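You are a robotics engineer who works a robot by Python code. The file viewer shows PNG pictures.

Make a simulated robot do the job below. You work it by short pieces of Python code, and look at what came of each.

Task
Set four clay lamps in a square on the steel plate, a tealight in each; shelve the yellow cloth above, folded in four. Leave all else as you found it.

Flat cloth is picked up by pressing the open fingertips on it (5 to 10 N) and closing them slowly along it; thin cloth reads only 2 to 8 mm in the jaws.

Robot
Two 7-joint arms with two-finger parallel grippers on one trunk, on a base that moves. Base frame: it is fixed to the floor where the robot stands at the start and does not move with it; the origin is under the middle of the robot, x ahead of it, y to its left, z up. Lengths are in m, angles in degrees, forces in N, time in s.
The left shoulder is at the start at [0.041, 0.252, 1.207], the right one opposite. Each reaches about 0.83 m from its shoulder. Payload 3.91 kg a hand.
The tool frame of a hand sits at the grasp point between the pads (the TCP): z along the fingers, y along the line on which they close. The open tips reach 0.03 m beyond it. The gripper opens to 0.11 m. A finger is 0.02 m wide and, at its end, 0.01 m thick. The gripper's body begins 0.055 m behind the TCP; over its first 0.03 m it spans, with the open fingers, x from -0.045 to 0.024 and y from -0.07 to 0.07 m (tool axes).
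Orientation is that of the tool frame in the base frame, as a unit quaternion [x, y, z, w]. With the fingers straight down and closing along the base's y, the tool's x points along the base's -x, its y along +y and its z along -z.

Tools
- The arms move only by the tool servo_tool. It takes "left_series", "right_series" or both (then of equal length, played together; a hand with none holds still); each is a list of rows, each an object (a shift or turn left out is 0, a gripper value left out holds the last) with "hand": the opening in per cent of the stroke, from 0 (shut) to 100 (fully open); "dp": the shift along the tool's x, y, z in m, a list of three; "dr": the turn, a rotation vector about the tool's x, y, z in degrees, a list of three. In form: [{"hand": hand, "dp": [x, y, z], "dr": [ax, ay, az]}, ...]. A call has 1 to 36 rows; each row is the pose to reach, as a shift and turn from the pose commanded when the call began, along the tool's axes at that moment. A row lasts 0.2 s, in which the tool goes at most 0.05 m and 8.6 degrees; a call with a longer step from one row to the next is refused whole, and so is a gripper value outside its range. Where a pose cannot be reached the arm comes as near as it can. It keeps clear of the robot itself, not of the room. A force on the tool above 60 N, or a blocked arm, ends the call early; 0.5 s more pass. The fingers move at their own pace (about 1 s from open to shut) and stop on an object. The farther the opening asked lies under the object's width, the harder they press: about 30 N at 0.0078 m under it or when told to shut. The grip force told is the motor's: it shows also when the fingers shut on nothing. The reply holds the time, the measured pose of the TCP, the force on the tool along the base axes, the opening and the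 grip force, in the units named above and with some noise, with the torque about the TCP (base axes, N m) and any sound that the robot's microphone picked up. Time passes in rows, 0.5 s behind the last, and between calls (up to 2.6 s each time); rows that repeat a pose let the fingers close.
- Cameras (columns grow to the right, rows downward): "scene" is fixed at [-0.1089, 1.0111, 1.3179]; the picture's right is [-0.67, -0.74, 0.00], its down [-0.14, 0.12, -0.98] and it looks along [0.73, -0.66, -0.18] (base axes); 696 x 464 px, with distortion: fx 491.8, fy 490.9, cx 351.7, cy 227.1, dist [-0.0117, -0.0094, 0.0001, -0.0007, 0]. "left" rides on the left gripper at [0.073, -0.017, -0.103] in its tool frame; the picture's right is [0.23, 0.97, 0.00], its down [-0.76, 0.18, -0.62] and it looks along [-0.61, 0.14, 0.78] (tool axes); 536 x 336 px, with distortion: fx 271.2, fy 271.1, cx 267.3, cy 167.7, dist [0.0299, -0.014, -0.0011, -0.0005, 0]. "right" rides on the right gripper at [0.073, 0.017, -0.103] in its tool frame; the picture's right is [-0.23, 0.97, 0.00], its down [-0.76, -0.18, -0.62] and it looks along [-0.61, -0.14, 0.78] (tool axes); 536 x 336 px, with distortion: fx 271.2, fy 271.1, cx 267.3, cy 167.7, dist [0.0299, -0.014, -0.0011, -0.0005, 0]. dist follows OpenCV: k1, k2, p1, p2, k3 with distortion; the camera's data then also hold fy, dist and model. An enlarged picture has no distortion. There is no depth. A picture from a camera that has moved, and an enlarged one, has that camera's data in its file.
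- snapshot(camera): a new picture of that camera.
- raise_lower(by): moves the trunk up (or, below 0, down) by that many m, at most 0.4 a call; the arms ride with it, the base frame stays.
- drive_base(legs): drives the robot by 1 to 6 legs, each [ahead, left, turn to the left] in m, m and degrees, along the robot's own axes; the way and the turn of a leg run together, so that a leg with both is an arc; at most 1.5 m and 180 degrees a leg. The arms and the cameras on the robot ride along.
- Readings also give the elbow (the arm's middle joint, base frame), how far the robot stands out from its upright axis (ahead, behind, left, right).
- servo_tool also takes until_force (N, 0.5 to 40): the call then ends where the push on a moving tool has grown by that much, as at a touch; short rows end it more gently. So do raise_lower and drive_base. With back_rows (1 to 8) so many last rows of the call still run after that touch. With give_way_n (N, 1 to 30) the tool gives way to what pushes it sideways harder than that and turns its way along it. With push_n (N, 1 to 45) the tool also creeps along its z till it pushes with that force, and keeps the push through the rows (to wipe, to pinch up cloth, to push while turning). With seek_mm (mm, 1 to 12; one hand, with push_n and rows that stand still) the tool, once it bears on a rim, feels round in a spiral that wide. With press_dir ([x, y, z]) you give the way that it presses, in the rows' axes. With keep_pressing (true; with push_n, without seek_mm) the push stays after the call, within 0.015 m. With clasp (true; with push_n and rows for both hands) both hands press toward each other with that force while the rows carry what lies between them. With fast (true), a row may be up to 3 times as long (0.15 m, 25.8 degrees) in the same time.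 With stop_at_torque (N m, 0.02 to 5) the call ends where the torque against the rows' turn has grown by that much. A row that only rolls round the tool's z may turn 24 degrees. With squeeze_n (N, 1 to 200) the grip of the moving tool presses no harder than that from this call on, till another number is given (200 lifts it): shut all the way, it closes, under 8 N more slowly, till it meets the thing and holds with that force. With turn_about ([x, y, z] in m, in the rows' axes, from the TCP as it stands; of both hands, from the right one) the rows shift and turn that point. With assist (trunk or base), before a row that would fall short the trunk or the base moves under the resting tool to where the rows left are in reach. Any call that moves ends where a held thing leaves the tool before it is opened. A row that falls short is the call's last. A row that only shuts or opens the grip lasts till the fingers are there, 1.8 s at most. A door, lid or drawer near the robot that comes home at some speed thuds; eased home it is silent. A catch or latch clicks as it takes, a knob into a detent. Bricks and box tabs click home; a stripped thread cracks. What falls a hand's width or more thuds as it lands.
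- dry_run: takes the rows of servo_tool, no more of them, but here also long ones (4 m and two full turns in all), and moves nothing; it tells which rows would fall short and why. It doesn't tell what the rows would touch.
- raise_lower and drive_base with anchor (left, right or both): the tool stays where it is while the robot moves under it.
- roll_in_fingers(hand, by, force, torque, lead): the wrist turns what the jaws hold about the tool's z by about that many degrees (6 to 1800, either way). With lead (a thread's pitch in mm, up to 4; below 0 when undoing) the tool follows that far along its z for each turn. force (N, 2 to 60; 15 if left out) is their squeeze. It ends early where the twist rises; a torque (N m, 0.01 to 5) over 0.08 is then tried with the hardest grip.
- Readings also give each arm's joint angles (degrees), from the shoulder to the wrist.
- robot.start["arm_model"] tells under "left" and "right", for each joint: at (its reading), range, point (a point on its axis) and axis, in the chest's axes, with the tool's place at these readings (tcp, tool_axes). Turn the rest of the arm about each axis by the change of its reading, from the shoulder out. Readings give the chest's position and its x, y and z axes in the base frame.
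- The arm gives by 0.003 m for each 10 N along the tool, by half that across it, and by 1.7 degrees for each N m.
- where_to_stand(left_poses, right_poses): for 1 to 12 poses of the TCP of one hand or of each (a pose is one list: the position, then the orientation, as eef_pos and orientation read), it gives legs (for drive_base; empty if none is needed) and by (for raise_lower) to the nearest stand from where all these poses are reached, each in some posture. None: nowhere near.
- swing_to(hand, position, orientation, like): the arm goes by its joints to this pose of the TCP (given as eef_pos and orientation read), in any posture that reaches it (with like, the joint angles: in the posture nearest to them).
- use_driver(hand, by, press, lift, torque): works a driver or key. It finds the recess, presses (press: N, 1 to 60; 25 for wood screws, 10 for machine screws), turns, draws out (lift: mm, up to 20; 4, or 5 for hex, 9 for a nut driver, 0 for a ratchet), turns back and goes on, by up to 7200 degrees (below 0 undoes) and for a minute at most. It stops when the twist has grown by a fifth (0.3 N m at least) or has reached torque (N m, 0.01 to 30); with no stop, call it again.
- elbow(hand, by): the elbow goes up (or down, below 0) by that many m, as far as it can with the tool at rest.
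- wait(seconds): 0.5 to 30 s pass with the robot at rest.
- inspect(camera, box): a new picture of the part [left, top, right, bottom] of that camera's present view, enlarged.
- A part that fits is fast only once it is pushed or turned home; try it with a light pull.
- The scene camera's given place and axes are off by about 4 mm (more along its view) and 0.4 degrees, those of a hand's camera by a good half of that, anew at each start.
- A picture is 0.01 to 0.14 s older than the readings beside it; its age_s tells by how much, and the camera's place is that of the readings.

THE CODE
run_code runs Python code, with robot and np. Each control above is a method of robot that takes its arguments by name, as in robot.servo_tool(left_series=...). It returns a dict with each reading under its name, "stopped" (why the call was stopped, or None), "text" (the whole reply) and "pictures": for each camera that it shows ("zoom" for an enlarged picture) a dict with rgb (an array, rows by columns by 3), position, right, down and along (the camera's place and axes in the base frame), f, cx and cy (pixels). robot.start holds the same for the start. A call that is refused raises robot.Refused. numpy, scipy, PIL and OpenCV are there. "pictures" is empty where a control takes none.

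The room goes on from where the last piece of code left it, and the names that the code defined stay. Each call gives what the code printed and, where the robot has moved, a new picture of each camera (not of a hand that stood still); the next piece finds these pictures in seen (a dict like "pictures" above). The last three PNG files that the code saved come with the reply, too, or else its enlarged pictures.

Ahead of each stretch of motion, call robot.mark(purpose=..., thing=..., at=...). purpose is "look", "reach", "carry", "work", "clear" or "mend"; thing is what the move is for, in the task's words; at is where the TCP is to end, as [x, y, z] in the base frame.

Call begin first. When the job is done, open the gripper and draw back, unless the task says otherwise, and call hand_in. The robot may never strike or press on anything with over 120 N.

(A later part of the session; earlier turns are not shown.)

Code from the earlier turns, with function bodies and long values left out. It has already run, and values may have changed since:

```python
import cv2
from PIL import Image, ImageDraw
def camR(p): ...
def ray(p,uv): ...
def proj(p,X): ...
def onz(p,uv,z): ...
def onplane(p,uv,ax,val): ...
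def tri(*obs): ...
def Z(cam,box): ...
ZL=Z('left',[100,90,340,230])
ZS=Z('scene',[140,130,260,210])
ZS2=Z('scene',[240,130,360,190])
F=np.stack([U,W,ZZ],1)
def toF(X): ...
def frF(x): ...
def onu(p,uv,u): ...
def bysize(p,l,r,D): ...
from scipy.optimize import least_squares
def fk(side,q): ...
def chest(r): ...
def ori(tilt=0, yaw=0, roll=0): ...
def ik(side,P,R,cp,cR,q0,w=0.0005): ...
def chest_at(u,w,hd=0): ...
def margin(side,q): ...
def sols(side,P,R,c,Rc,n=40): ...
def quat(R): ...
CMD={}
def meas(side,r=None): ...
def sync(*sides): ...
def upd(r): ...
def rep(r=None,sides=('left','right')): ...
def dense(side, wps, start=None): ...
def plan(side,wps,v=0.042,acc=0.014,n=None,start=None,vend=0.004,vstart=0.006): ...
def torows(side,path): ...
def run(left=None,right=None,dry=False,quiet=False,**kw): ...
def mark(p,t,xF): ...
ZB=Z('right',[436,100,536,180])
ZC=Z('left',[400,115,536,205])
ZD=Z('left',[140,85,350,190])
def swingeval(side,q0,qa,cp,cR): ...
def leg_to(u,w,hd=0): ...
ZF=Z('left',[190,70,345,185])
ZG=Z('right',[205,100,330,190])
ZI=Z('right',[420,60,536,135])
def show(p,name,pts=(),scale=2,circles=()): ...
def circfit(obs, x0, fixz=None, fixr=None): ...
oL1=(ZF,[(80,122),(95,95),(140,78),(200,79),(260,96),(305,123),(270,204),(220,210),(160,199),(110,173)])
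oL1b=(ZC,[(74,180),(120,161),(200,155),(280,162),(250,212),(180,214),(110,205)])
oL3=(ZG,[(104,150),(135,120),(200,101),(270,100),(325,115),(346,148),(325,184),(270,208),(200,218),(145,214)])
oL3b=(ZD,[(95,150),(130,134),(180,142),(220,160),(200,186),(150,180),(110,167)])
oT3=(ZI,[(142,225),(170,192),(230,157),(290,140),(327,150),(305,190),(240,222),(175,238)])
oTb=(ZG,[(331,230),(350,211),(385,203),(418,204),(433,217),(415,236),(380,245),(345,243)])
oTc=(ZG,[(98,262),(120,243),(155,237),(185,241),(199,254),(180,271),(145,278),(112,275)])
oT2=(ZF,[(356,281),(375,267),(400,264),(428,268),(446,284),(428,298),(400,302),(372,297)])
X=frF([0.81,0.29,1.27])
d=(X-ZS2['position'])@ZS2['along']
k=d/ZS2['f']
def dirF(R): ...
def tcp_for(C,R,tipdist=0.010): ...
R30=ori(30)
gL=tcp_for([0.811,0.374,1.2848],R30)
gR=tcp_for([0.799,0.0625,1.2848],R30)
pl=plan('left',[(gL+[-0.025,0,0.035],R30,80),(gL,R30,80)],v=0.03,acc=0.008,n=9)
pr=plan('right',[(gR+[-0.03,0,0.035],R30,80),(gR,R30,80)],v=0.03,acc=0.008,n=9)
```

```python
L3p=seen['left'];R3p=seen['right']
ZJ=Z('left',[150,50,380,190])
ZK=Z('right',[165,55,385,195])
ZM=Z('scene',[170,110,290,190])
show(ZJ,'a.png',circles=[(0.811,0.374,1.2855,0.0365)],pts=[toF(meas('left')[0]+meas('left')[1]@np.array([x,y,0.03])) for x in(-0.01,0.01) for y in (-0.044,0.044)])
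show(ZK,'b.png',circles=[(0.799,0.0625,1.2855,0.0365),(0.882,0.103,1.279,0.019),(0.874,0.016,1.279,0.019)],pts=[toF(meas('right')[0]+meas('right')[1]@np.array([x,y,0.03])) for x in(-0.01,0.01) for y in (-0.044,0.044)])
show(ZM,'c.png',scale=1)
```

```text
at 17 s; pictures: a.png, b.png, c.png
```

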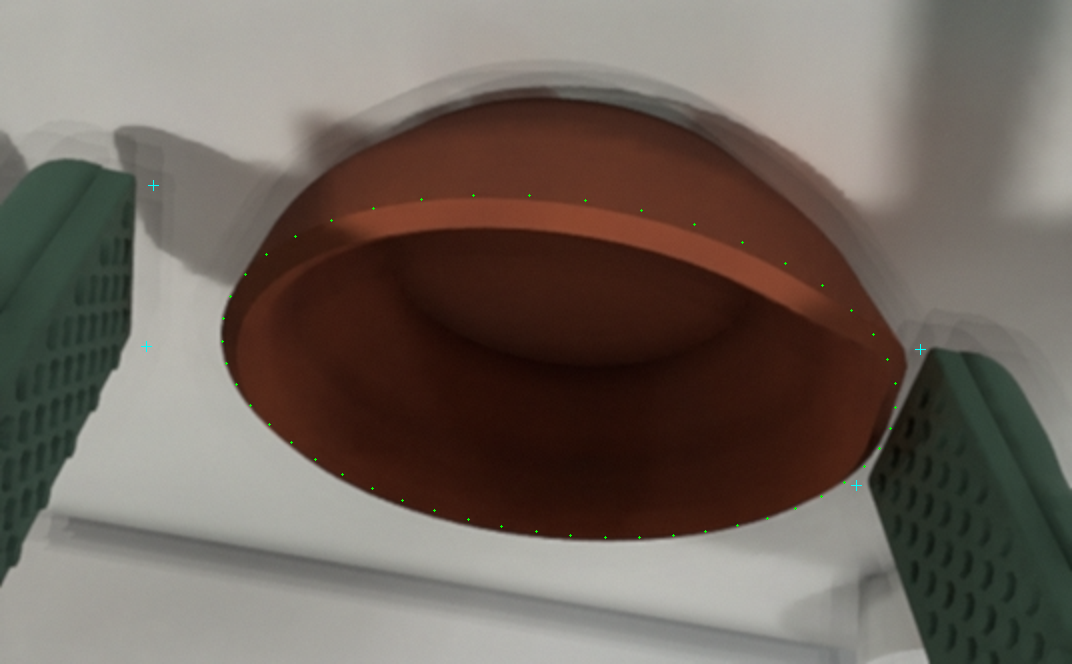

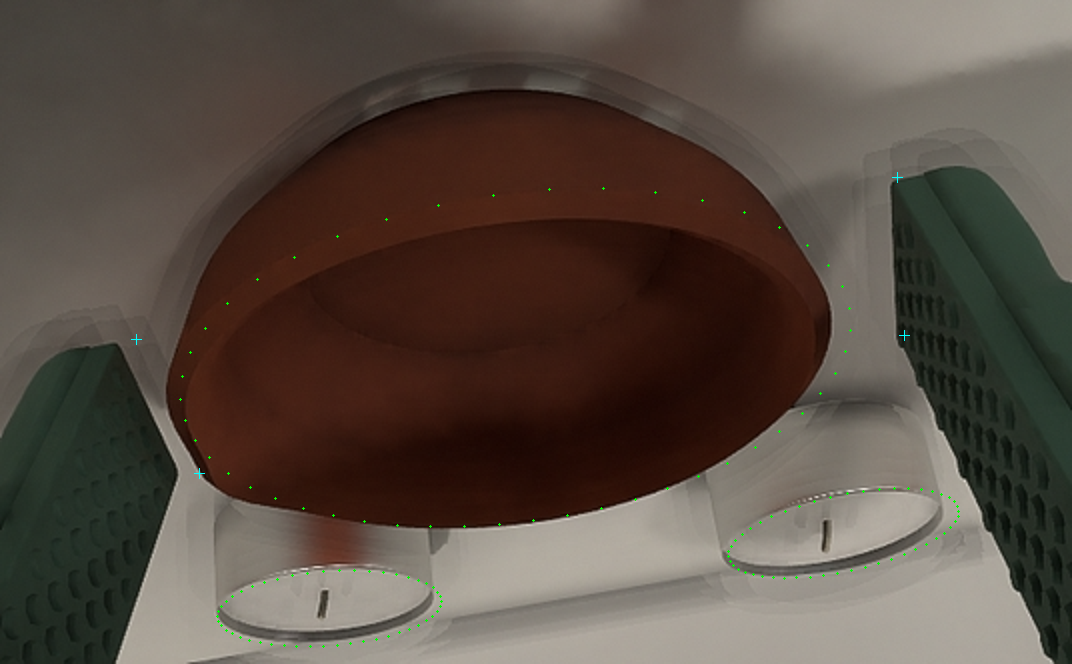

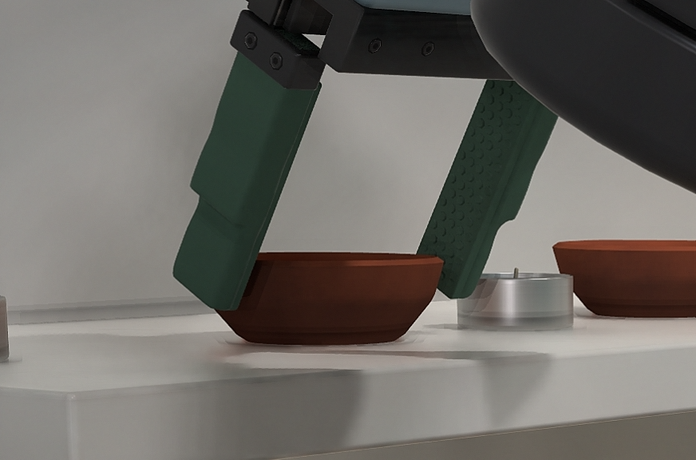

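```python
ZT3=Z('left',[30,20,170,125]);ZT1=Z('left',[400,120,510,200]);ZL4=Z('right',[15,125,165,225])
def hold(side,n,hand=None,dF=(0,0,0)):
    P,R=CMD[side];return [(P+frF(dF),R,hand)]*n
mark('reach','clay lamps',gL+[0,0.001,0])
r=run(left=hold('left',1,76,(0,0.003,0))+hold('left',1,0,(0,0.003,0)),right=hold('right',1,76,(0,-0.002,0))+hold('right',1,0,(0,-0.002,0)),squeeze_n=12)
```

```text
t 18.5 stopped None
left F [0.7992 0.3756 1.3016] force [-0.7, -0.7, 0.1] w 0.0716 gf 9.4 q [139.5, 27.6, -93.7, 73.3, 91.3, -87.0, 45.6] elb [0.49 0.57 1.36]
right F [0.7884 0.0605 1.3009] force [0.7, 0.7, -0.1] w 0.0707 gf 11.4 q [138.2, 22.7, -90.4, 73.9, 89.6, -89.3, 51.4] elb [ 0.5  -0.16  1.36]
left joints allow a turn about the tool's z of: [210.0, -120.0] | right joints allow a turn about the tool's z of: [120.0, -220.0] | trunk travel left (down, up): [-0.463, 0.051] | robot x, y, heading: [0.1212, 0.2357, 16.6] | stands out: [0.639, 0.28, 0.45, 0.421] | chest position: [0.1439, 0.2445, 1.2123]
at 19 s; pictures: scene, right, left, 051_zoom.png, 052_zoom.png, 053_zoom.png
```

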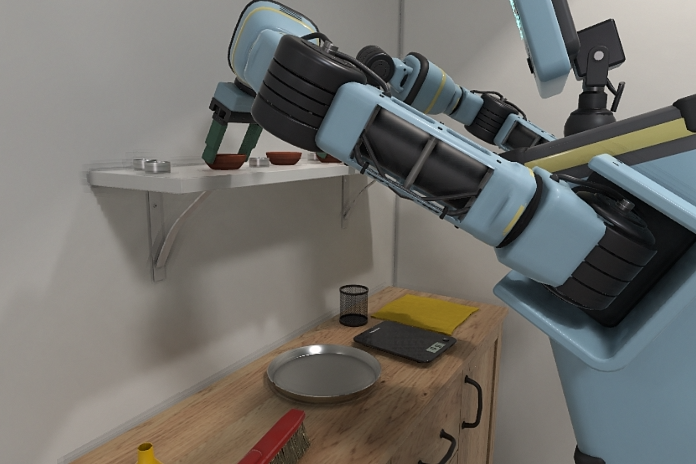

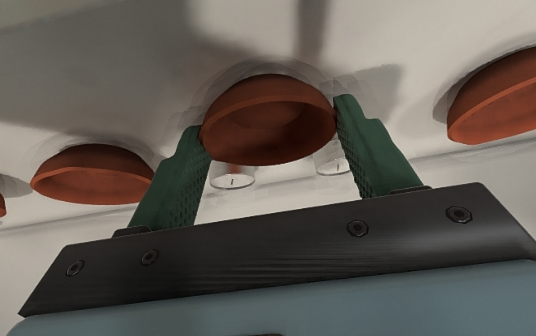

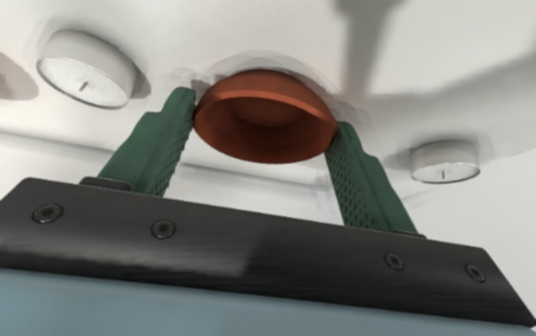

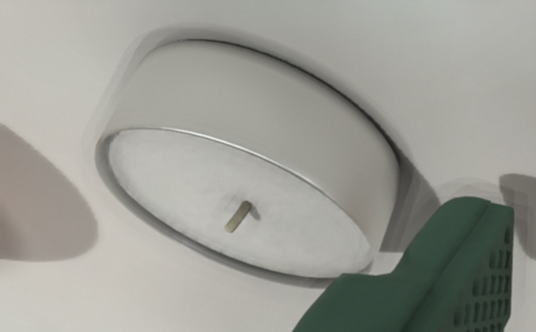

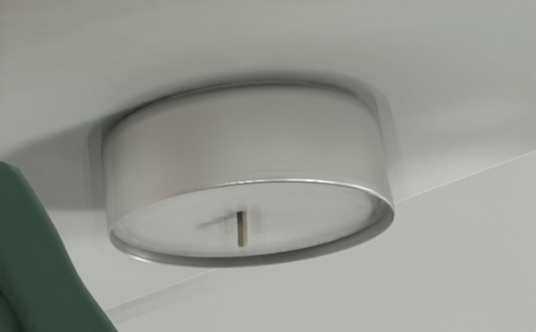

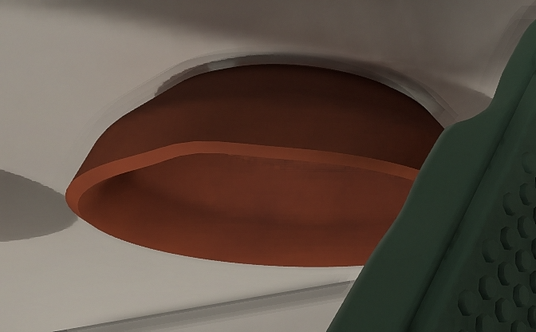

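```python
def cur(side): return toF(CMD[side][0])
GZ={'left':cur('left')[2],'right':cur('right')[2]}
a=cur('left');b=cur('right')
wl=[(a+[-0.005,0,0.035],R30,None,0.02),([0.635,0.35,1.33],R30,None,0.06),([0.635,0.30,1.10],ori(30,-20),None,0.08),([0.67,0.24,0.97],ori(30,-30))]
wr=[(b+[-0.005,0,0.035],R30,None,0.02),([0.635,0.04,1.33],R30,None,0.06),([0.635,0.0,1.12],ori(30,15),None,0.08),([0.65,-0.02,1.0],ori(30,25))]
pl=plan('left',wl);pr=plan('right',wr,n=len(pl));print(len(pl),len(pr))
print([(toF(p[0])[[0,2]].round(3).tolist()) for p in pl])
d=run(left=pl,right=pr,dry=True)
if 'every row' in d['text']:
    mark('carry','clay lamps',wl[-1][0]);r=run(left=pl,right=pr)
```

```text
17 17
[[0.799, 1.314], [0.788, 1.335], [0.751, 1.335], [0.712, 1.333], [0.672, 1.329], [0.642, 1.306], [0.635, 1.268], [0.635, 1.228], [0.635, 1.189], [0.635, 1.149], [0.638, 1.111], [0.644, 1.073], [0.652, 1.038], [0.659, 1.011], [0.664, 0.99], [0.668, 0.977], [0.67, 0.97]]
dry 17 every row is in reach
t 20.4 stopped stopped in row 8 (left hand): the held thing left the tool; the commanded pose is now the measured one
left F [0.648  0.349  1.3077] force [0.2, 0.8, 0.1] w 0.0492 gf 0.0 q [145.8, 37.6, -87.8, 106.7, 97.2, -94.2, 68.1] elb [0.45 0.62 1.38]
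right F [0.6537 0.0409 1.3135] force [0.5, 0.3, -0.3] w 0.047 gf 0.0 q [144.7, 36.8, -86.2, 105.0, 96.2, -95.6, 68.6] elb [ 0.45 -0.24  1.38]
left joints allow a turn about the tool's z of: [240.0, -100.0] | right joints allow a turn about the tool's z of: [100.0, -240.0] | trunk travel left (down, up): [-0.463, 0.051] | robot x, y, heading: [0.1212, 0.2358, 16.6] | stands out: [0.492, 0.28, 0.496, 0.491] | chest position: [0.1431, 0.2441, 1.2139] | stopped in row 8 (left hand): the held thing left the tool; the commanded pose is now the measured one
at 21 s; pictures: scene, right, left
```

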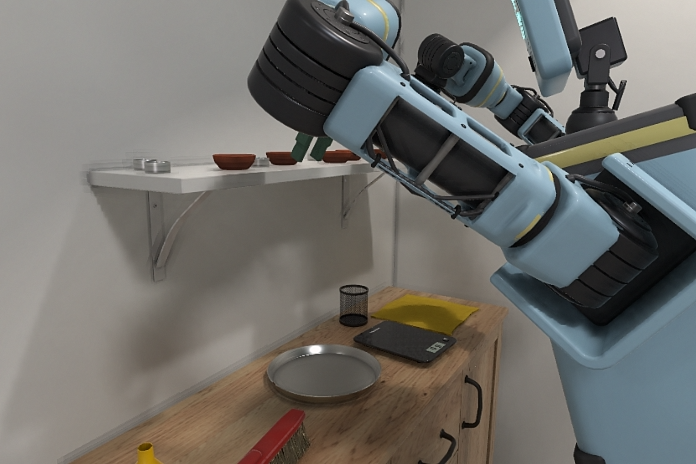

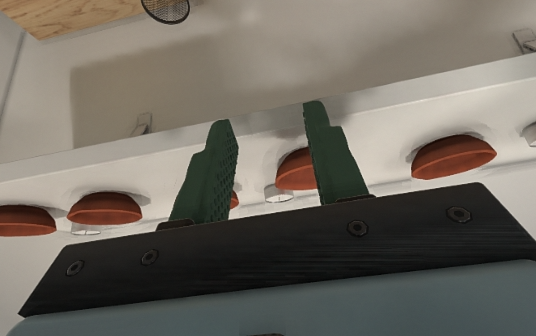

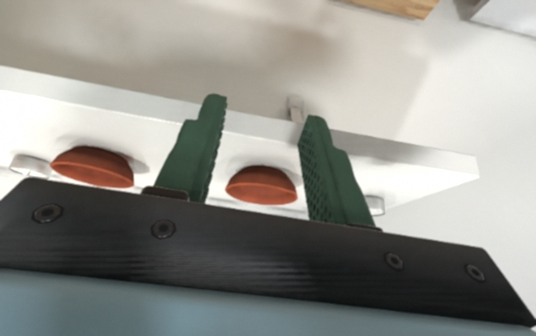

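```python
print(r['text'])
L4p=seen['left'];R4p=seen['right']
ZN=Z('left',[205,140,320,220])
ZO=Z('right',[250,130,365,215])
ZP=Z('scene',[190,130,310,190])
show(ZN,'a.png',circles=[(0.811,0.374,1.2855,0.0365)])
show(ZO,'b.png',circles=[(0.799,0.061,1.2855,0.0365)])
show(ZP,'c.png',scale=1,circles=[(0.811,0.374,1.2855,0.0365)])
```

```text
time_s: 20.4
left_eef_pos: [0.5213, 0.5196, 1.3077]
left_orientation: [-0.128, 0.956, 0.038, 0.26]
left_force: [0.2, 0.8, 0.1]
left_ft_torque: [-0.02, -0.01, -0.01]
left_gripper_width: 0.0492
left_grip_force: 0.0
left_joint angles: [145.8, 37.6, -87.8, 106.7, 97.2, -94.2, 68.1]
left_elbow: [0.2521, 0.7253, 1.3763]
right_eef_pos: [0.6148, 0.226, 1.3135]
right_orientation: [-0.141, 0.954, 0.039, 0.262]
right_force: [0.5, 0.3, -0.3]
right_ft_torque: [0.01, -0.03, 0.0]
right_gripper_width: 0.047
right_grip_force: 0.0
right_joint angles: [144.7, 36.8, -86.2, 105.0, 96.2, -95.6, 68.6]
right_elbow: [0.5032, -0.0958, 1.3782]
left joints allow a turn about the tool's z of: [240.0, -100.0]
right joints allow a turn about the tool's z of: [100.0, -240.0]
trunk travel left (down, up): [-0.463, 0.051]
robot x, y, heading: [0.1212, 0.2358, 16.6]
stands out: [0.492, 0.28, 0.496, 0.491]
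chest position: [0.1431, 0.2441, 1.2139]
chest axes: [[0.9086, 0.2727, -0.3163], [-0.2877, 0.9577, -0.0007], [0.3028, 0.0916, 0.9486]]
stopped in row 8 (left hand): the held thing left the tool; the commanded pose is now the measured one
at 22 s; pictures: a.png, b.png, c.png
```

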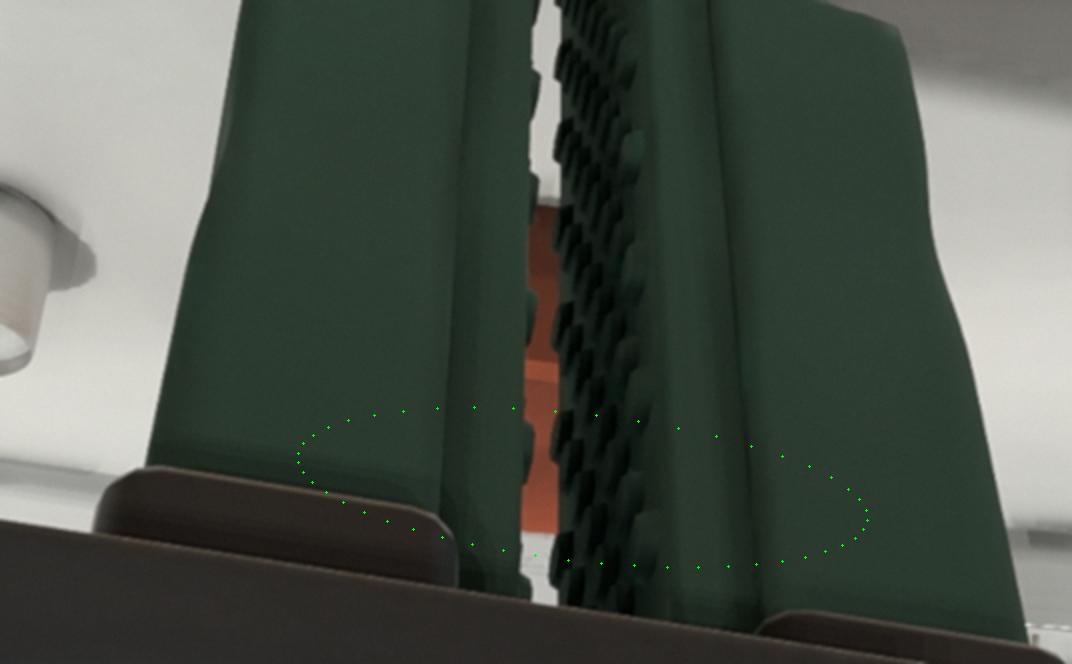

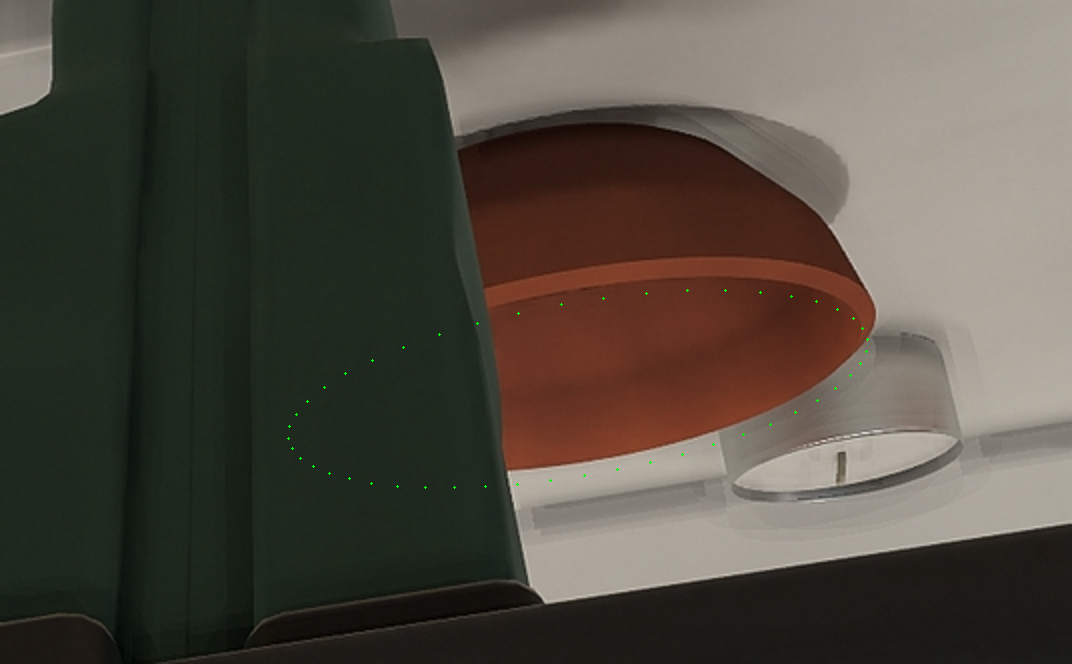

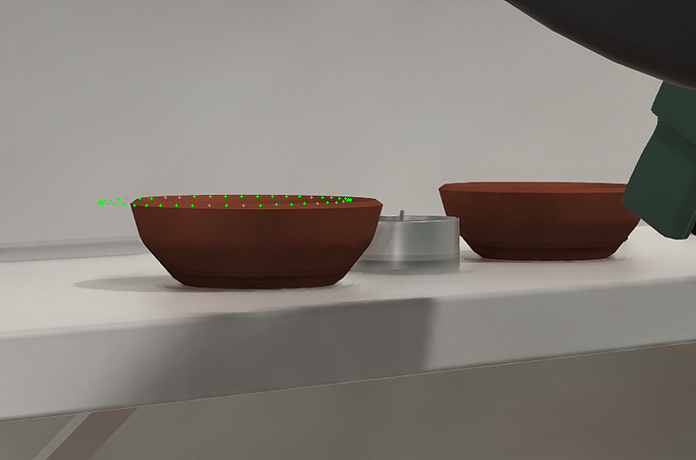

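```python
def lampmask(p):
    a=p['rgb'].astype(float);return ((a[...,0]>1.45*a[...,1])&(a[...,0]>1.5*a[...,2])&(a[...,0]>20)).astype(np.uint8)
PROF=[(0.0,0.0225),(0.004,0.0255),(0.011,0.0325),(0.0232,0.0365),(0.0258,0.0345)]
def lamp_pts(u,w,z0,R=None,n=72):
    a=np.linspace(0,2*np.pi,n,endpoint=False)
    P=np.concatenate([np.c_[r*np.cos(a),r*np.sin(a),np.full(n,h-0.0232)] for h,r in PROF])
    if R is not None: P=P@R.T
    return (P+[u,w,z0+0.0232])@F.T
def lamp_edge(p,x0):
    m=lampmask(p);uv=proj(p,lamp_pts(*x0));
    n,lab=cv2.connectedComponents(m)
    hull=np.zeros_like(m);cv2.fillConvexPoly(hull,cv2.convexHull(uv.astype(np.int32)),1)
    ids=lab[(hull>0)&(m>0)];k=np.bincount(ids).argmax()
    c=max(cv2.findContours((lab==k).astype(np.uint8),cv2.RETR_EXTERNAL,cv2.CHAIN_APPROX_NONE)[0],key=len)[:,0]
    a=p['rgb'].astype(float);green=((a[...,1]>1.12*a[...,0])|(a.max(2)<14)).astype(np.uint8);green=cv2.dilate(green,np.ones((7,7),np.uint8))
    H,Wd=m.shape;ok=(green[c[:,1],c[:,0]]==0)&(c[:,0]>1)&(c[:,1]>1)&(c[:,0]<Wd-2)&(c[:,1]<H-2)
    c=c[ok];return c[::max(1,len(c)//120)].astype(float)
def fitlamp(pics,x0,freez=False):
    E=[lamp_edge(p,x0) for p in pics]
    def f(x):
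        xx=list(x)+([] if freez else [x0[2]]);out=[]
        for p,e in zip(pics,E):
            uv=proj(p,lamp_pts(*xx));h=cv2.convexHull(uv.astype(np.float32))
            k=np.linalg.norm(frF(xx)-p['position'])/p['f']*1000
            out+= [(cv2.pointPolygonTest(h,(float(a),float(b)),True)-0.5)*k for a,b in e]
        return np.array(out)
    r=least_squares(f,x0 if freez else x0[:2],loss='soft_l1',f_scale=0.4,diff_step=1e-4,x_scale=0.01)
    return r.x,round(float(np.median(abs(r.fun))),2)
print('before L1',fitlamp([ZJ,ZF],[0.811,0.374,1.262],True),fitlamp([ZJ],[0.811,0.374,1.262],True))
print('before L3',fitlamp([ZK,ZG],[0.799,0.061,1.262],True),fitlamp([ZK],[0.799,0.061,1.262],True))
print('now L1',fitlamp([L4p],[0.795,0.374,1.262]),fitlamp([L4p],[0.795,0.374,1.262],True))
print('now L3',fitlamp([ZO],[0.79,0.06,1.262]),fitlamp([ZO,R4p],[0.79,0.06,1.262],True))
print('L2',fitlamp([L4p],[0.828,0.2,1.262]),fitlamp([R4p],[0.828,0.2,1.262]),fitlamp([L4p,R4p,ZD],[0.828,0.2,1.262],True))
print('L4',fitlamp([ZL4],[0.83,-0.06,1.262]),fitlamp([ZL4,ZB],[0.83,-0.06,1.262],True))
```

```text
before L1 (array([0.8125, 0.3739, 1.261 ]), 0.33) (array([0.8128, 0.374 , 1.2607]), 0.34)
before L3 (array([0.7992, 0.0612, 1.2621]), 0.85) (array([0.8   , 0.0606, 1.2608]), 0.38)
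now L1 (array([0.7998, 0.3639]), 0.78) (array([0.8105, 0.3652, 1.2575]), 0.47)
now L3 (array([0.788 , 0.0608]), 0.51) (array([0.7934, 0.0615, 1.2599]), 0.28)
L2 (array([0.824 , 0.1954]), 1.04) (array([0.826 , 0.1984]), 0.79) (array([0.8234, 0.1972, 1.2615]), 1.19)
L4 (array([ 0.8238, -0.0601]), 0.71) (array([ 0.827 , -0.0652,  1.2623]), 0.98)
at 22 s; pictures: none, as the robot has not moved
```

```python
ZSH=1.261
sync()
RL=ori(30,-18);RR=ori(30,0)
gL=tcp_for([0.804,0.364,ZSH+0.0232],RL,0.0165);gR=tcp_for([0.792,0.061,ZSH+0.0232],RR,0.0165)
pl=plan('left',[(gL+[-0.06,0.02,0.028],RL,80),(gL+[-0.015,0.005,0.022],RL,80),(gL,RL,80)],v=0.03,acc=0.008)
pr=plan('right',[(gR+[-0.06,0,0.028],RR,80),(gR+[-0.015,0,0.022],RR,80),(gR,RR,80)],v=0.03,acc=0.008,n=len(pl))
print(len(pl),[ (toF(p[0])[0].round(3),round(p[2])) for p in pl])
pl=[(P,R,80) for P,R,h in pl];pr=[(P,R,80) for P,R,h in pr]
# the fingers need about 0.8 s to open: keep the first rows short of the lamps
pl=plan('left',[(gL+[-0.06,0.02,0.028],RL,80),(gL+[-0.015,0.005,0.022],RL,80),(gL,RL,80)],v=0.022,acc=0.005)
pr=plan('right',[(gR+[-0.06,0,0.028],RR,80),(gR+[-0.015,0,0.022],RR,80),(gR,RR,80)],v=0.022,acc=0.005,n=len(pl))
pl=[(P,R,80) for P,R,h in pl];pr=[(P,R,80) for P,R,h in pr]
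print([toF(p[0])[0].round(3) for p in pl])
mark('mend','clay lamps',gL)
r=run(left=pl,right=pr,squeeze_n=200)
ZJ2=Z('left',[150,50,380,190]);ZK2=Z('right',[165,55,385,195])
print(fitlamp([ZJ2],[0.804,0.364,ZSH],True),fitlamp([ZK2],[0.792,0.061,ZSH],True))
ZM2=Z('scene',[170,110,290,190])
```

```text
10 [(np.float64(0.656), 48), (np.float64(0.671), 54), (np.float64(0.691), 62), (np.float64(0.716), 72), (np.float64(0.741), 80), (np.float64(0.762), 80), (np.float64(0.779), 80), (np.float64(0.789), 80), (np.float64(0.794), 80), (np.float64(0.798), 80)]
[np.float64(0.655), np.float64(0.667), np.float64(0.682), np.float64(0.701), np.float64(0.72), np.float64(0.739), np.float64(0.757), np.float64(0.772), np.float64(0.784), np.float64(0.79), np.float64(0.795), np.float64(0.798)]
t 25.4 stopped None
left F [0.7966 0.3643 1.2968] force [-0.3, -0.9, 0.8] w 0.0879 gf 0.0 q [134.6, 30.0, -88.2, 74.3, 94.2, -84.0, 28.2] elb [0.5  0.59 1.35]
right F [0.7843 0.0597 1.2968] force [0.7, -0.6, -0.4] w 0.0878 gf 0.1 q [136.7, 23.6, -90.3, 76.0, 88.8, -89.0, 52.2] elb [ 0.5  -0.17  1.36]
left joints allow a turn about the tool's z of: [200.0, -140.0] | right joints allow a turn about the tool's z of: [120.0, -220.0] | trunk travel left (down, up): [-0.463, 0.051] | robot x, y, heading: [0.1212, 0.2357, 16.6] | stands out: [0.651, 0.28, 0.462, 0.426] | chest position: [0.1418, 0.2431, 1.2162]
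(array([0.7966, 0.3658, 1.2609]), 0.28) (array([0.7911, 0.0605, 1.2618]), 0.37)
at 25 s; pictures: scene, right, left, 063_zoom.png, 064_zoom.png, 065_zoom.png
```

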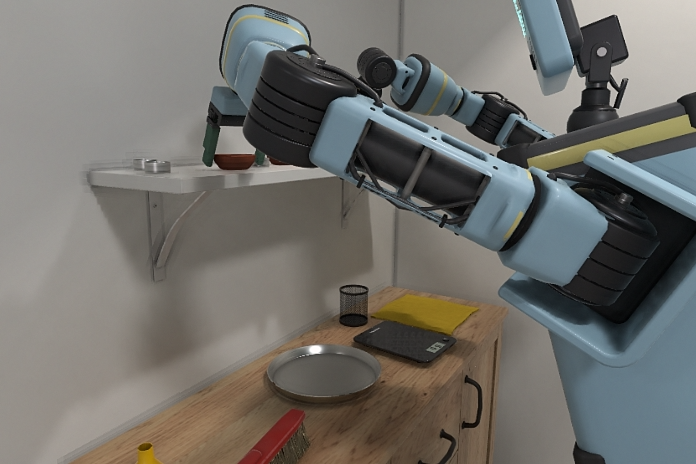

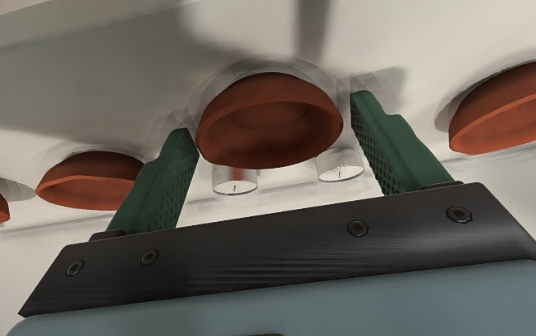

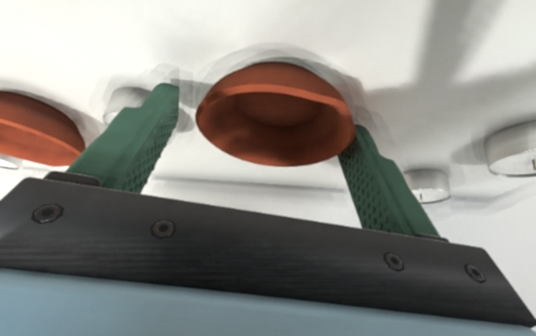

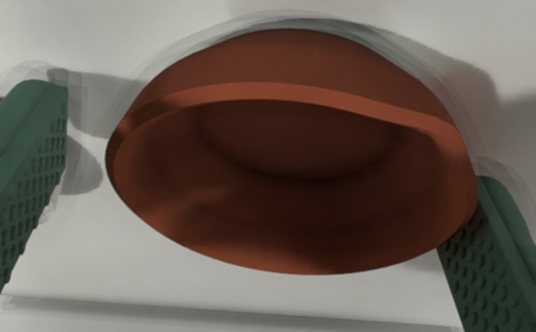

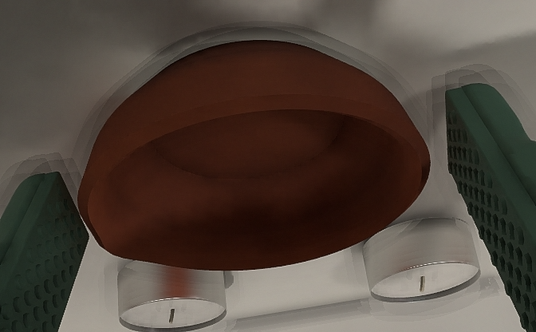

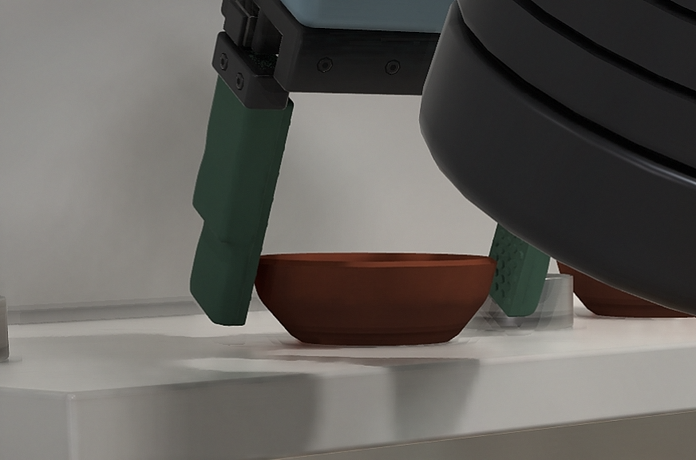

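```python
gL=tcp_for([0.7966,0.3658,ZSH+0.0232],RL,0.0165);gR=tcp_for([0.7911,0.0605,ZSH+0.0232],RR,0.0165)
def go(side,xF,R=None,hand=None): return [(frF(xF),CMD[side][1] if R is None else R,hand)]
mark('mend','clay lamps',gL)
r=run(left=go('left',gL,RL,80)+go('left',gL,RL,0)+go('left',gL,RL,0),right=go('right',gR,RR,80)+go('right',gR,RR,0)+go('right',gR,RR,0),squeeze_n=25)
Pc=r['pictures']
print({k:fitlamp([Pc[k]],x,True) for k,x in (('left',[0.7966,0.3658,ZSH]),('right',[0.7911,0.0605,ZSH]))})
mark('carry','clay lamps',gL+[0,0,0.012])
r=run(left=sum([go('left',gL+[0,0,z]) for z in (0.002,0.006,0.010,0.012)],[]),right=sum([go('right',gR+[0,0,z]) for z in (0.002,0.006,0.010,0.012)],[]))
ZJ3=Z('left',[150,50,380,190]);ZK3=Z('right',[165,55,385,195])
print(fitlamp([ZJ3],[0.7966,0.3658,ZSH+0.012],True),fitlamp([ZK3],[0.792,0.061,ZSH+0.012],True))
ZM3=Z('scene',[170,110,290,190])
```

```text
t 26.8 stopped None
left F [0.7899 0.3659 1.2965] force [0.5, -0.6, 0.3] w 0.0722 gf 23.0 q [134.8, 31.3, -87.9, 76.7, 94.2, -84.3, 29.5] elb [0.49 0.59 1.35]
right F [0.7836 0.0592 1.2969] force [0.6, 0.4, 0.3] w 0.0704 gf 23.7 q [136.7, 23.7, -90.2, 76.1, 88.8, -89.1, 52.2] elb [ 0.5  -0.16  1.36]
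left joints allow a turn about the tool's z of: [200.0, -140.0] | right joints allow a turn about the tool's z of: [120.0, -220.0] | trunk travel left (down, up): [-0.463, 0.051] | robot x, y, heading: [0.1212, 0.2357, 16.6] | stands out: [0.641, 0.28, 0.468, 0.426] | chest position: [0.1417, 0.2431, 1.2161]
Traceback (most recent call last):
  File "code32", line 7, in <module>
    print({k:fitlamp([Pc[k]],x,True) for k,x in (('left',[0.7966,0.3658,ZSH]),('right',[0.7911,0.0605,ZSH]))})
                      ~~^^^
KeyError: 'left'
at 27 s; pictures: scene, right, left
```

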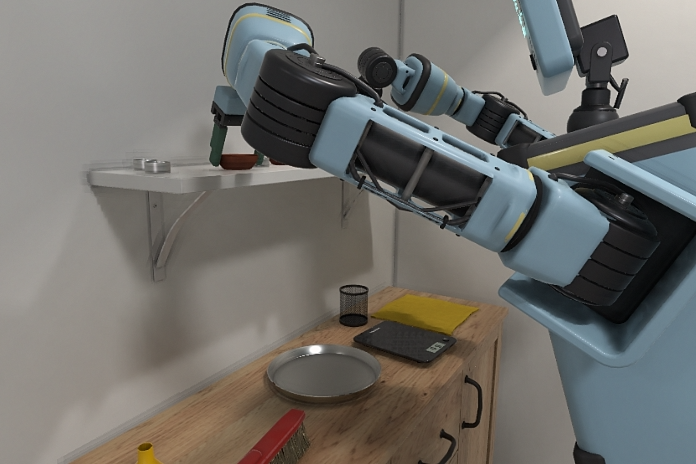

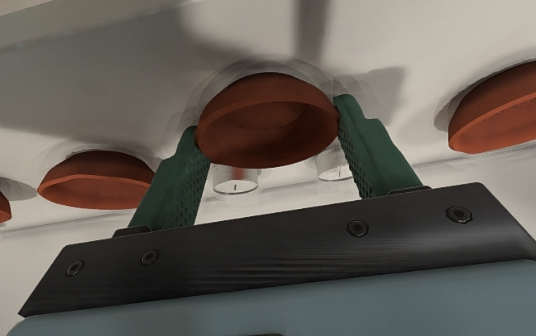

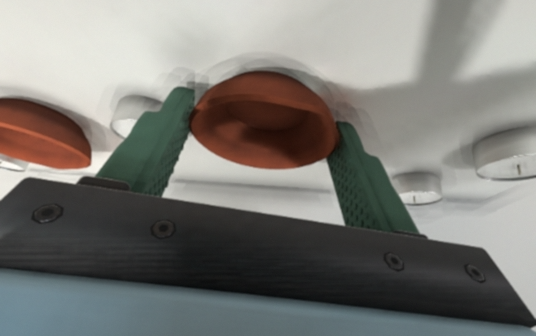

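```python
Pc=dict(seen)
print({k:fitlamp([Pc[k]],x,True) for k,x in (('left',[0.7966,0.3658,ZSH]),('right',[0.7911,0.0605,ZSH]))})
mark('carry','clay lamps',gL+[0,0,0.012])
r=run(left=sum([go('left',gL+[0,0,z]) for z in (0.002,0.006,0.010,0.012)],[]),right=sum([go('right',gR+[0,0,z]) for z in (0.002,0.006,0.010,0.012)],[]))
ZJ3=Z('left',[150,50,380,190]);ZK3=Z('right',[165,55,385,195])
print(fitlamp([ZJ3],[0.7966,0.3658,ZSH+0.012],True),fitlamp([ZK3],[0.792,0.061,ZSH+0.012],True))
ZM3=Z('scene',[170,110,290,190])
```

```text
{'left': (array([0.7971, 0.3607, 1.2605]), 0.24), 'right': (array([0.7924, 0.0608, 1.2619]), 0.35)}
t 27.8 stopped None
left F [0.7892 0.3665 1.3073] force [-0.5, -1.0, -0.4] w 0.0722 gf 22.6 q [135.5, 30.4, -87.4, 74.9, 94.6, -85.4, 28.6] elb [0.49 0.59 1.35]
right F [0.7844 0.0594 1.3085] force [0.4, -0.1, -0.2] w 0.0704 gf 22.6 q [137.4, 22.9, -89.7, 74.1, 89.2, -90.1, 51.0] elb [ 0.5  -0.16  1.36]
left joints allow a turn about the tool's z of: [200.0, -140.0] | right joints allow a turn about the tool's z of: [120.0, -220.0] | trunk travel left (down, up): [-0.463, 0.051] | robot x, y, heading: [0.1212, 0.2357, 16.6] | stands out: [0.641, 0.28, 0.464, 0.422] | chest position: [0.1418, 0.2431, 1.2162]
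(array([0.7956, 0.3622, 1.2727]), 0.21) (array([0.7929, 0.0602, 1.2726]), 0.17)
at 28 s; pictures: scene, right, left, 070_zoom.png, 071_zoom.png, 072_zoom.png
```

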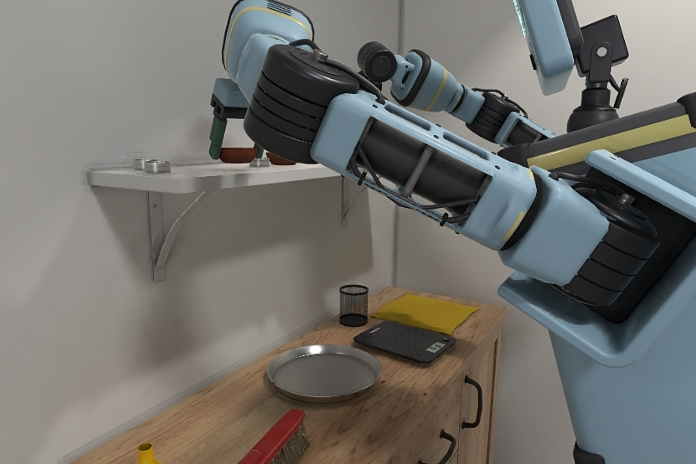

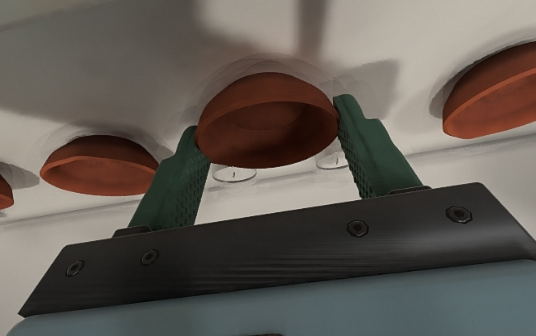

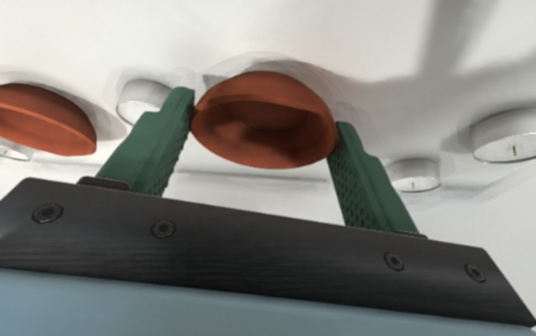

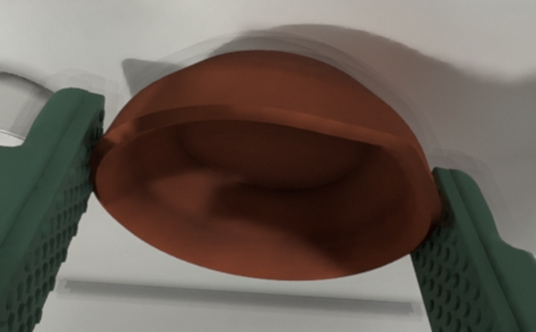

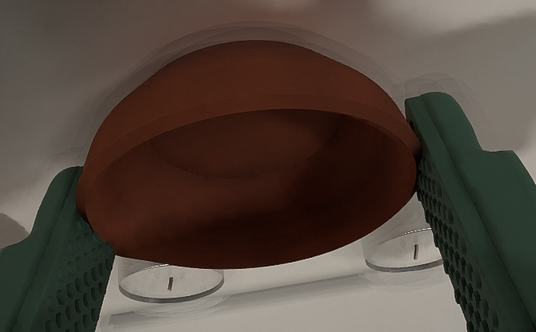

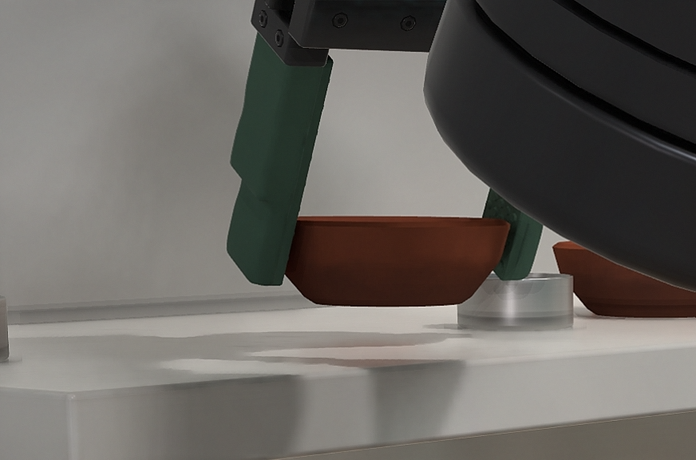

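```python
def inhand(side,pic,guess):
    x,e=fitlamp([pic],guess,True);P,R=meas(side);return R.T@(frF(x)-P),x,e
OFF={'left':inhand('left',ZJ3,[0.7956,0.3622,1.2727])[0],'right':inhand('right',ZK3,[0.7929,0.0602,1.2726])[0]};print(OFF)
a=cur('left');b=cur('right')
wl=[(a+[-0.03,0,0.008],RL,None,0.02),([0.635,0.35,1.315],RL,None,0.05),([0.635,0.30,1.10],ori(30,-25),None,0.08),([0.67,0.24,0.97],ori(30,-30))]
wr=[(b+[-0.03,0,0.008],RR,None,0.02),([0.635,0.04,1.315],RR,None,0.05),([0.635,0.0,1.12],ori(30,15),None,0.08),([0.65,-0.02,1.0],ori(30,25))]
pl=plan('left',wl,v=0.036,acc=0.006,vstart=0.003);pr=plan('right',wr,v=0.036,acc=0.006,vstart=0.003,n=len(pl));print(len(pl),len(pr))
d=run(left=pl,right=pr,dry=True)
if 'every row' in d['text']:
    mark('carry','clay lamps',wl[-1][0]);r=run(left=pl,right=pr)
```

```text
{'left': array([ 0.0109, -0.0022,  0.0337]), 'right': array([0.0106, 0.0009, 0.0353])}
21 21
dry 21 every row is in reach
t 32.4 stopped None
left F [0.6691 0.2396 0.9706] force [-0.2, 0.9, -0.6] w 0.0722 gf 22.7 q [109.8, 29.1, -104.3, 113.5, 58.0, -61.7, 65.0] elb [0.53 0.58 1.21]
right F [ 0.6498 -0.0244  1.0015] force [0.5, 0.0, -0.2] w 0.0704 gf 23.4 q [113.5, 59.6, -103.9, 126.9, 63.5, -59.9, 50.1] elb [ 0.42 -0.33  1.22]
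left joints allow a turn about the tool's z of: [270.0, -180.0] | right joints allow a turn about the tool's z of: [130.0, -240.0] | trunk travel left (down, up): [-0.463, 0.051] | robot x, y, heading: [0.1212, 0.2356, 16.6] | stands out: [0.528, 0.28, 0.456, 0.593] | chest position: [0.1425, 0.2437, 1.2139]
at 32 s; pictures: scene, right, left
```

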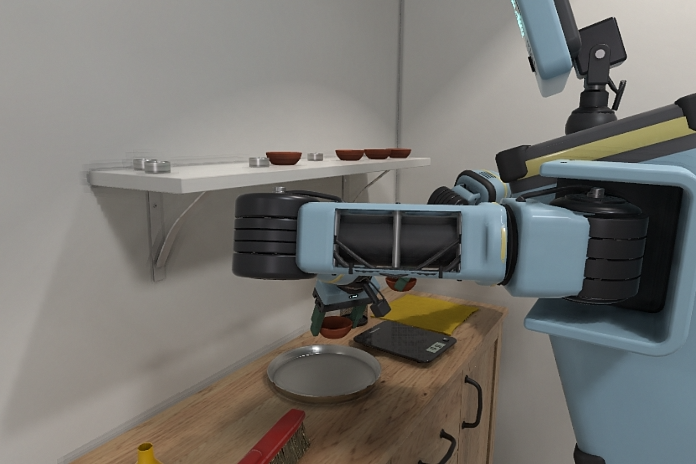

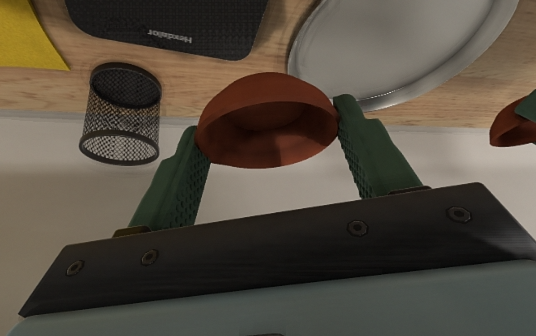

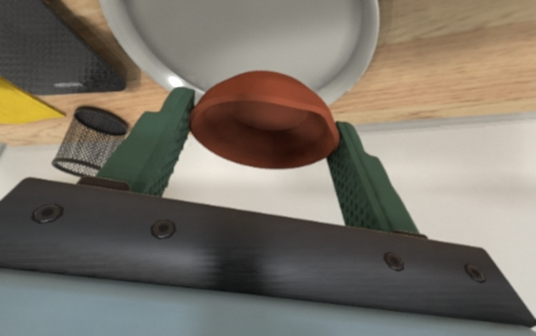

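```python
L5p=seen['left'];R5p=seen['right']
ZQ=Z('left',[90,0,390,180]);ZR3=Z('right',[275,0,536,160]);ZP2=Z('scene',[255,325,395,415])
```

```text
at 32 s; pictures: 077_zoom.png, 078_zoom.png, 079_zoom.png
```

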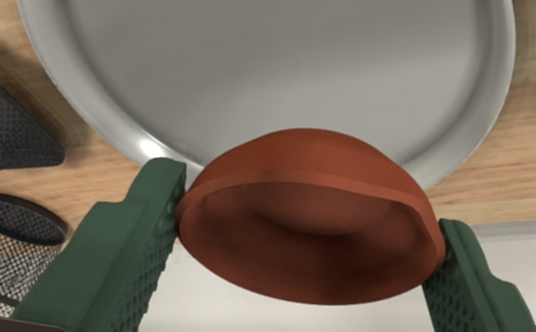

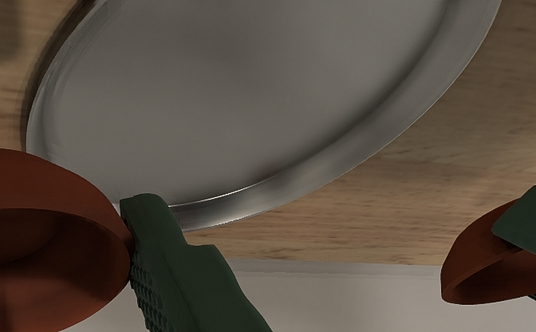

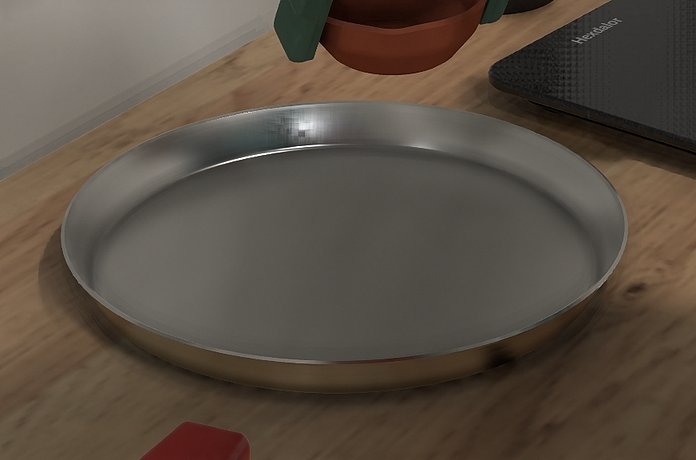

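```python
oa=(ZQ,[(17,0),(40,58),(75,110),(130,157),(430,189),(470,157),(500,108),(515,55),(513,5)])
ob=(ZR3,[(502,0),(478,52),(430,110),(360,165),(280,206),(200,230),(26,145),(33,100),(55,55),(88,5)])
oc=(ZP2,[(61,235),(100,172),(200,122),(345,101),(480,116),(590,167),(629,228),(590,297),(480,347),(340,364),(200,346),(100,300)])
od=(ZL,[(267,205),(362,128),(461,202),(362,276),(295,150),(435,150),(432,255),(295,255)])
for nm,o in (('hands',[oa,ob]),('all',[oa,ob,oc,od]),('hands+start',[oa,ob,od])): print(nm,circfit(o,[0.752,0.169,0.815,0.125]))
fa=(ZQ,[(60,10),(85,65),(130,118),(180,152),(420,150),(460,100),(480,45)])
fb=(ZR3,[(448,10),(410,75),(345,135),(270,180),(190,203)])
fc=(ZP2,[(93,275),(130,210),(220,163),(340,145),(460,158),(560,200),(600,260)])
print('floor',circfit([fa,fb],[0.752,0.169,0.797,0.105]),circfit([fa,fb,fc],[0.752,0.169,0.797,0.105]))
print('cloth corner',toF(tri((L5p,(65,115)),(R5p,(70,69)))[0]),tri((L5p,(65,115)),(R5p,(70,69)))[1])
print('cup top',circfit([(R5p,[(79,146),(90,134),(120,134),(150,143),(158,152),(140,164),(110,164),(88,157)])],[0.868,-0.145,0.895,0.04],fixr=0.04))
```

```text
hands (array([0.7403, 0.1724, 0.823 , 0.1233]), 0.0008771305475904055)
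all (array([0.7451, 0.1729, 0.8203, 0.1244]), 0.0028983496111335493)
hands+start (array([0.7397, 0.1718, 0.8231, 0.1237]), 0.0012314652290569585)
floor (array([0.7371, 0.172 , 0.8089, 0.1071]), 0.0012501549307125195) (array([0.7466, 0.1722, 0.8034, 0.1103]), 0.0037187397692132348)
cloth corner [ 0.8225 -0.1886  0.8079] [0.0011, 0.0011]
cup top (array([ 0.8502, -0.1368,  0.898 ,  0.04  ]), 0.0006805932704822646)
at 32 s; pictures: none, as the robot has not moved
```

```python
PC=np.array([0.741,0.172]);HS=0.048
SQ={'FR':PC+[HS,-HS],'FL':PC+[HS,HS],'NR':PC+[-HS,-HS],'NL':PC+[-HS,HS]}
def tcp_place(side,xy,z,R): return np.array([xy[0],xy[1],z])-toF(R@OFF[side])
print(inhand('left',ZQ,toF(meas('left')[0]+meas('left')[1]@OFF['left'])))
Rp=ori(30,-30)
p1=tcp_place('left',SQ['FR'],0.816,Rp)
pl=plan('left',[(p1+[-0.012,0.012,0.035],Rp,None,0.03),(p1,Rp)],v=0.036,acc=0.007,vend=0.002)
mark('carry','clay lamp',p1-[0,0,0.01])
r=run(left=pl)
r=run(left=sum([go('left',p1-[0,0,0.0015*(i+1)]) for i in range(14)],[]),until_force=2.5)
print('lamp foot',toF(meas('left')[0]+meas('left')[1]@OFF['left']))
ZP3=Z('scene',[255,315,395,405])
```

```text
(array([ 0.0096, -0.0016,  0.0364]), array([0.6769, 0.2334, 0.9342]), 0.19)
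t 35.2 stopped None
left F [0.7828 0.1297 0.8506] force [-0.4, -0.8, 0.0] w 0.0722 gf 23.1 q [95.0, 0.9, -105.6, 62.2, 62.7, -46.9, 46.3] elb [0.55 0.42 1.12]
left joints allow a turn about the tool's z of: [220.0, -160.0] | trunk travel left (down, up): [-0.463, 0.051] | robot x, y, heading: [0.1212, 0.2357, 16.6] | stands out: [0.641, 0.28, 0.314, 0.592] | chest position: [0.1422, 0.2437, 1.2143]
t 37.5 stopped stopped in row 9 (left hand): the force on the tool changed by as much as was asked; the commanded pose now lies on the row's line, as far along as the tool got
left F [0.7826 0.1293 0.8402] force [-1.0, 0.4, 0.9] w 0.0722 gf 22.8 q [93.8, 0.4, -105.6, 60.6, 62.2, -46.0, 45.7] elb [0.55 0.42 1.11]
left joints allow a turn about the tool's z of: [220.0, -160.0] | trunk travel left (down, up): [-0.463, 0.051] | robot x, y, heading: [0.1212, 0.2356, 16.6] | stands out: [0.641, 0.28, 0.313, 0.592] | chest position: [0.1421, 0.2436, 1.2143] | stopped in row 9 (left hand): the force on the tool changed by as much as was asked; the commanded pose now lies on the row's line, as far along as the tool got
lamp foot [0.7878 0.1237 0.8055]
at 38 s; pictures: scene, left, 082_zoom.png
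```

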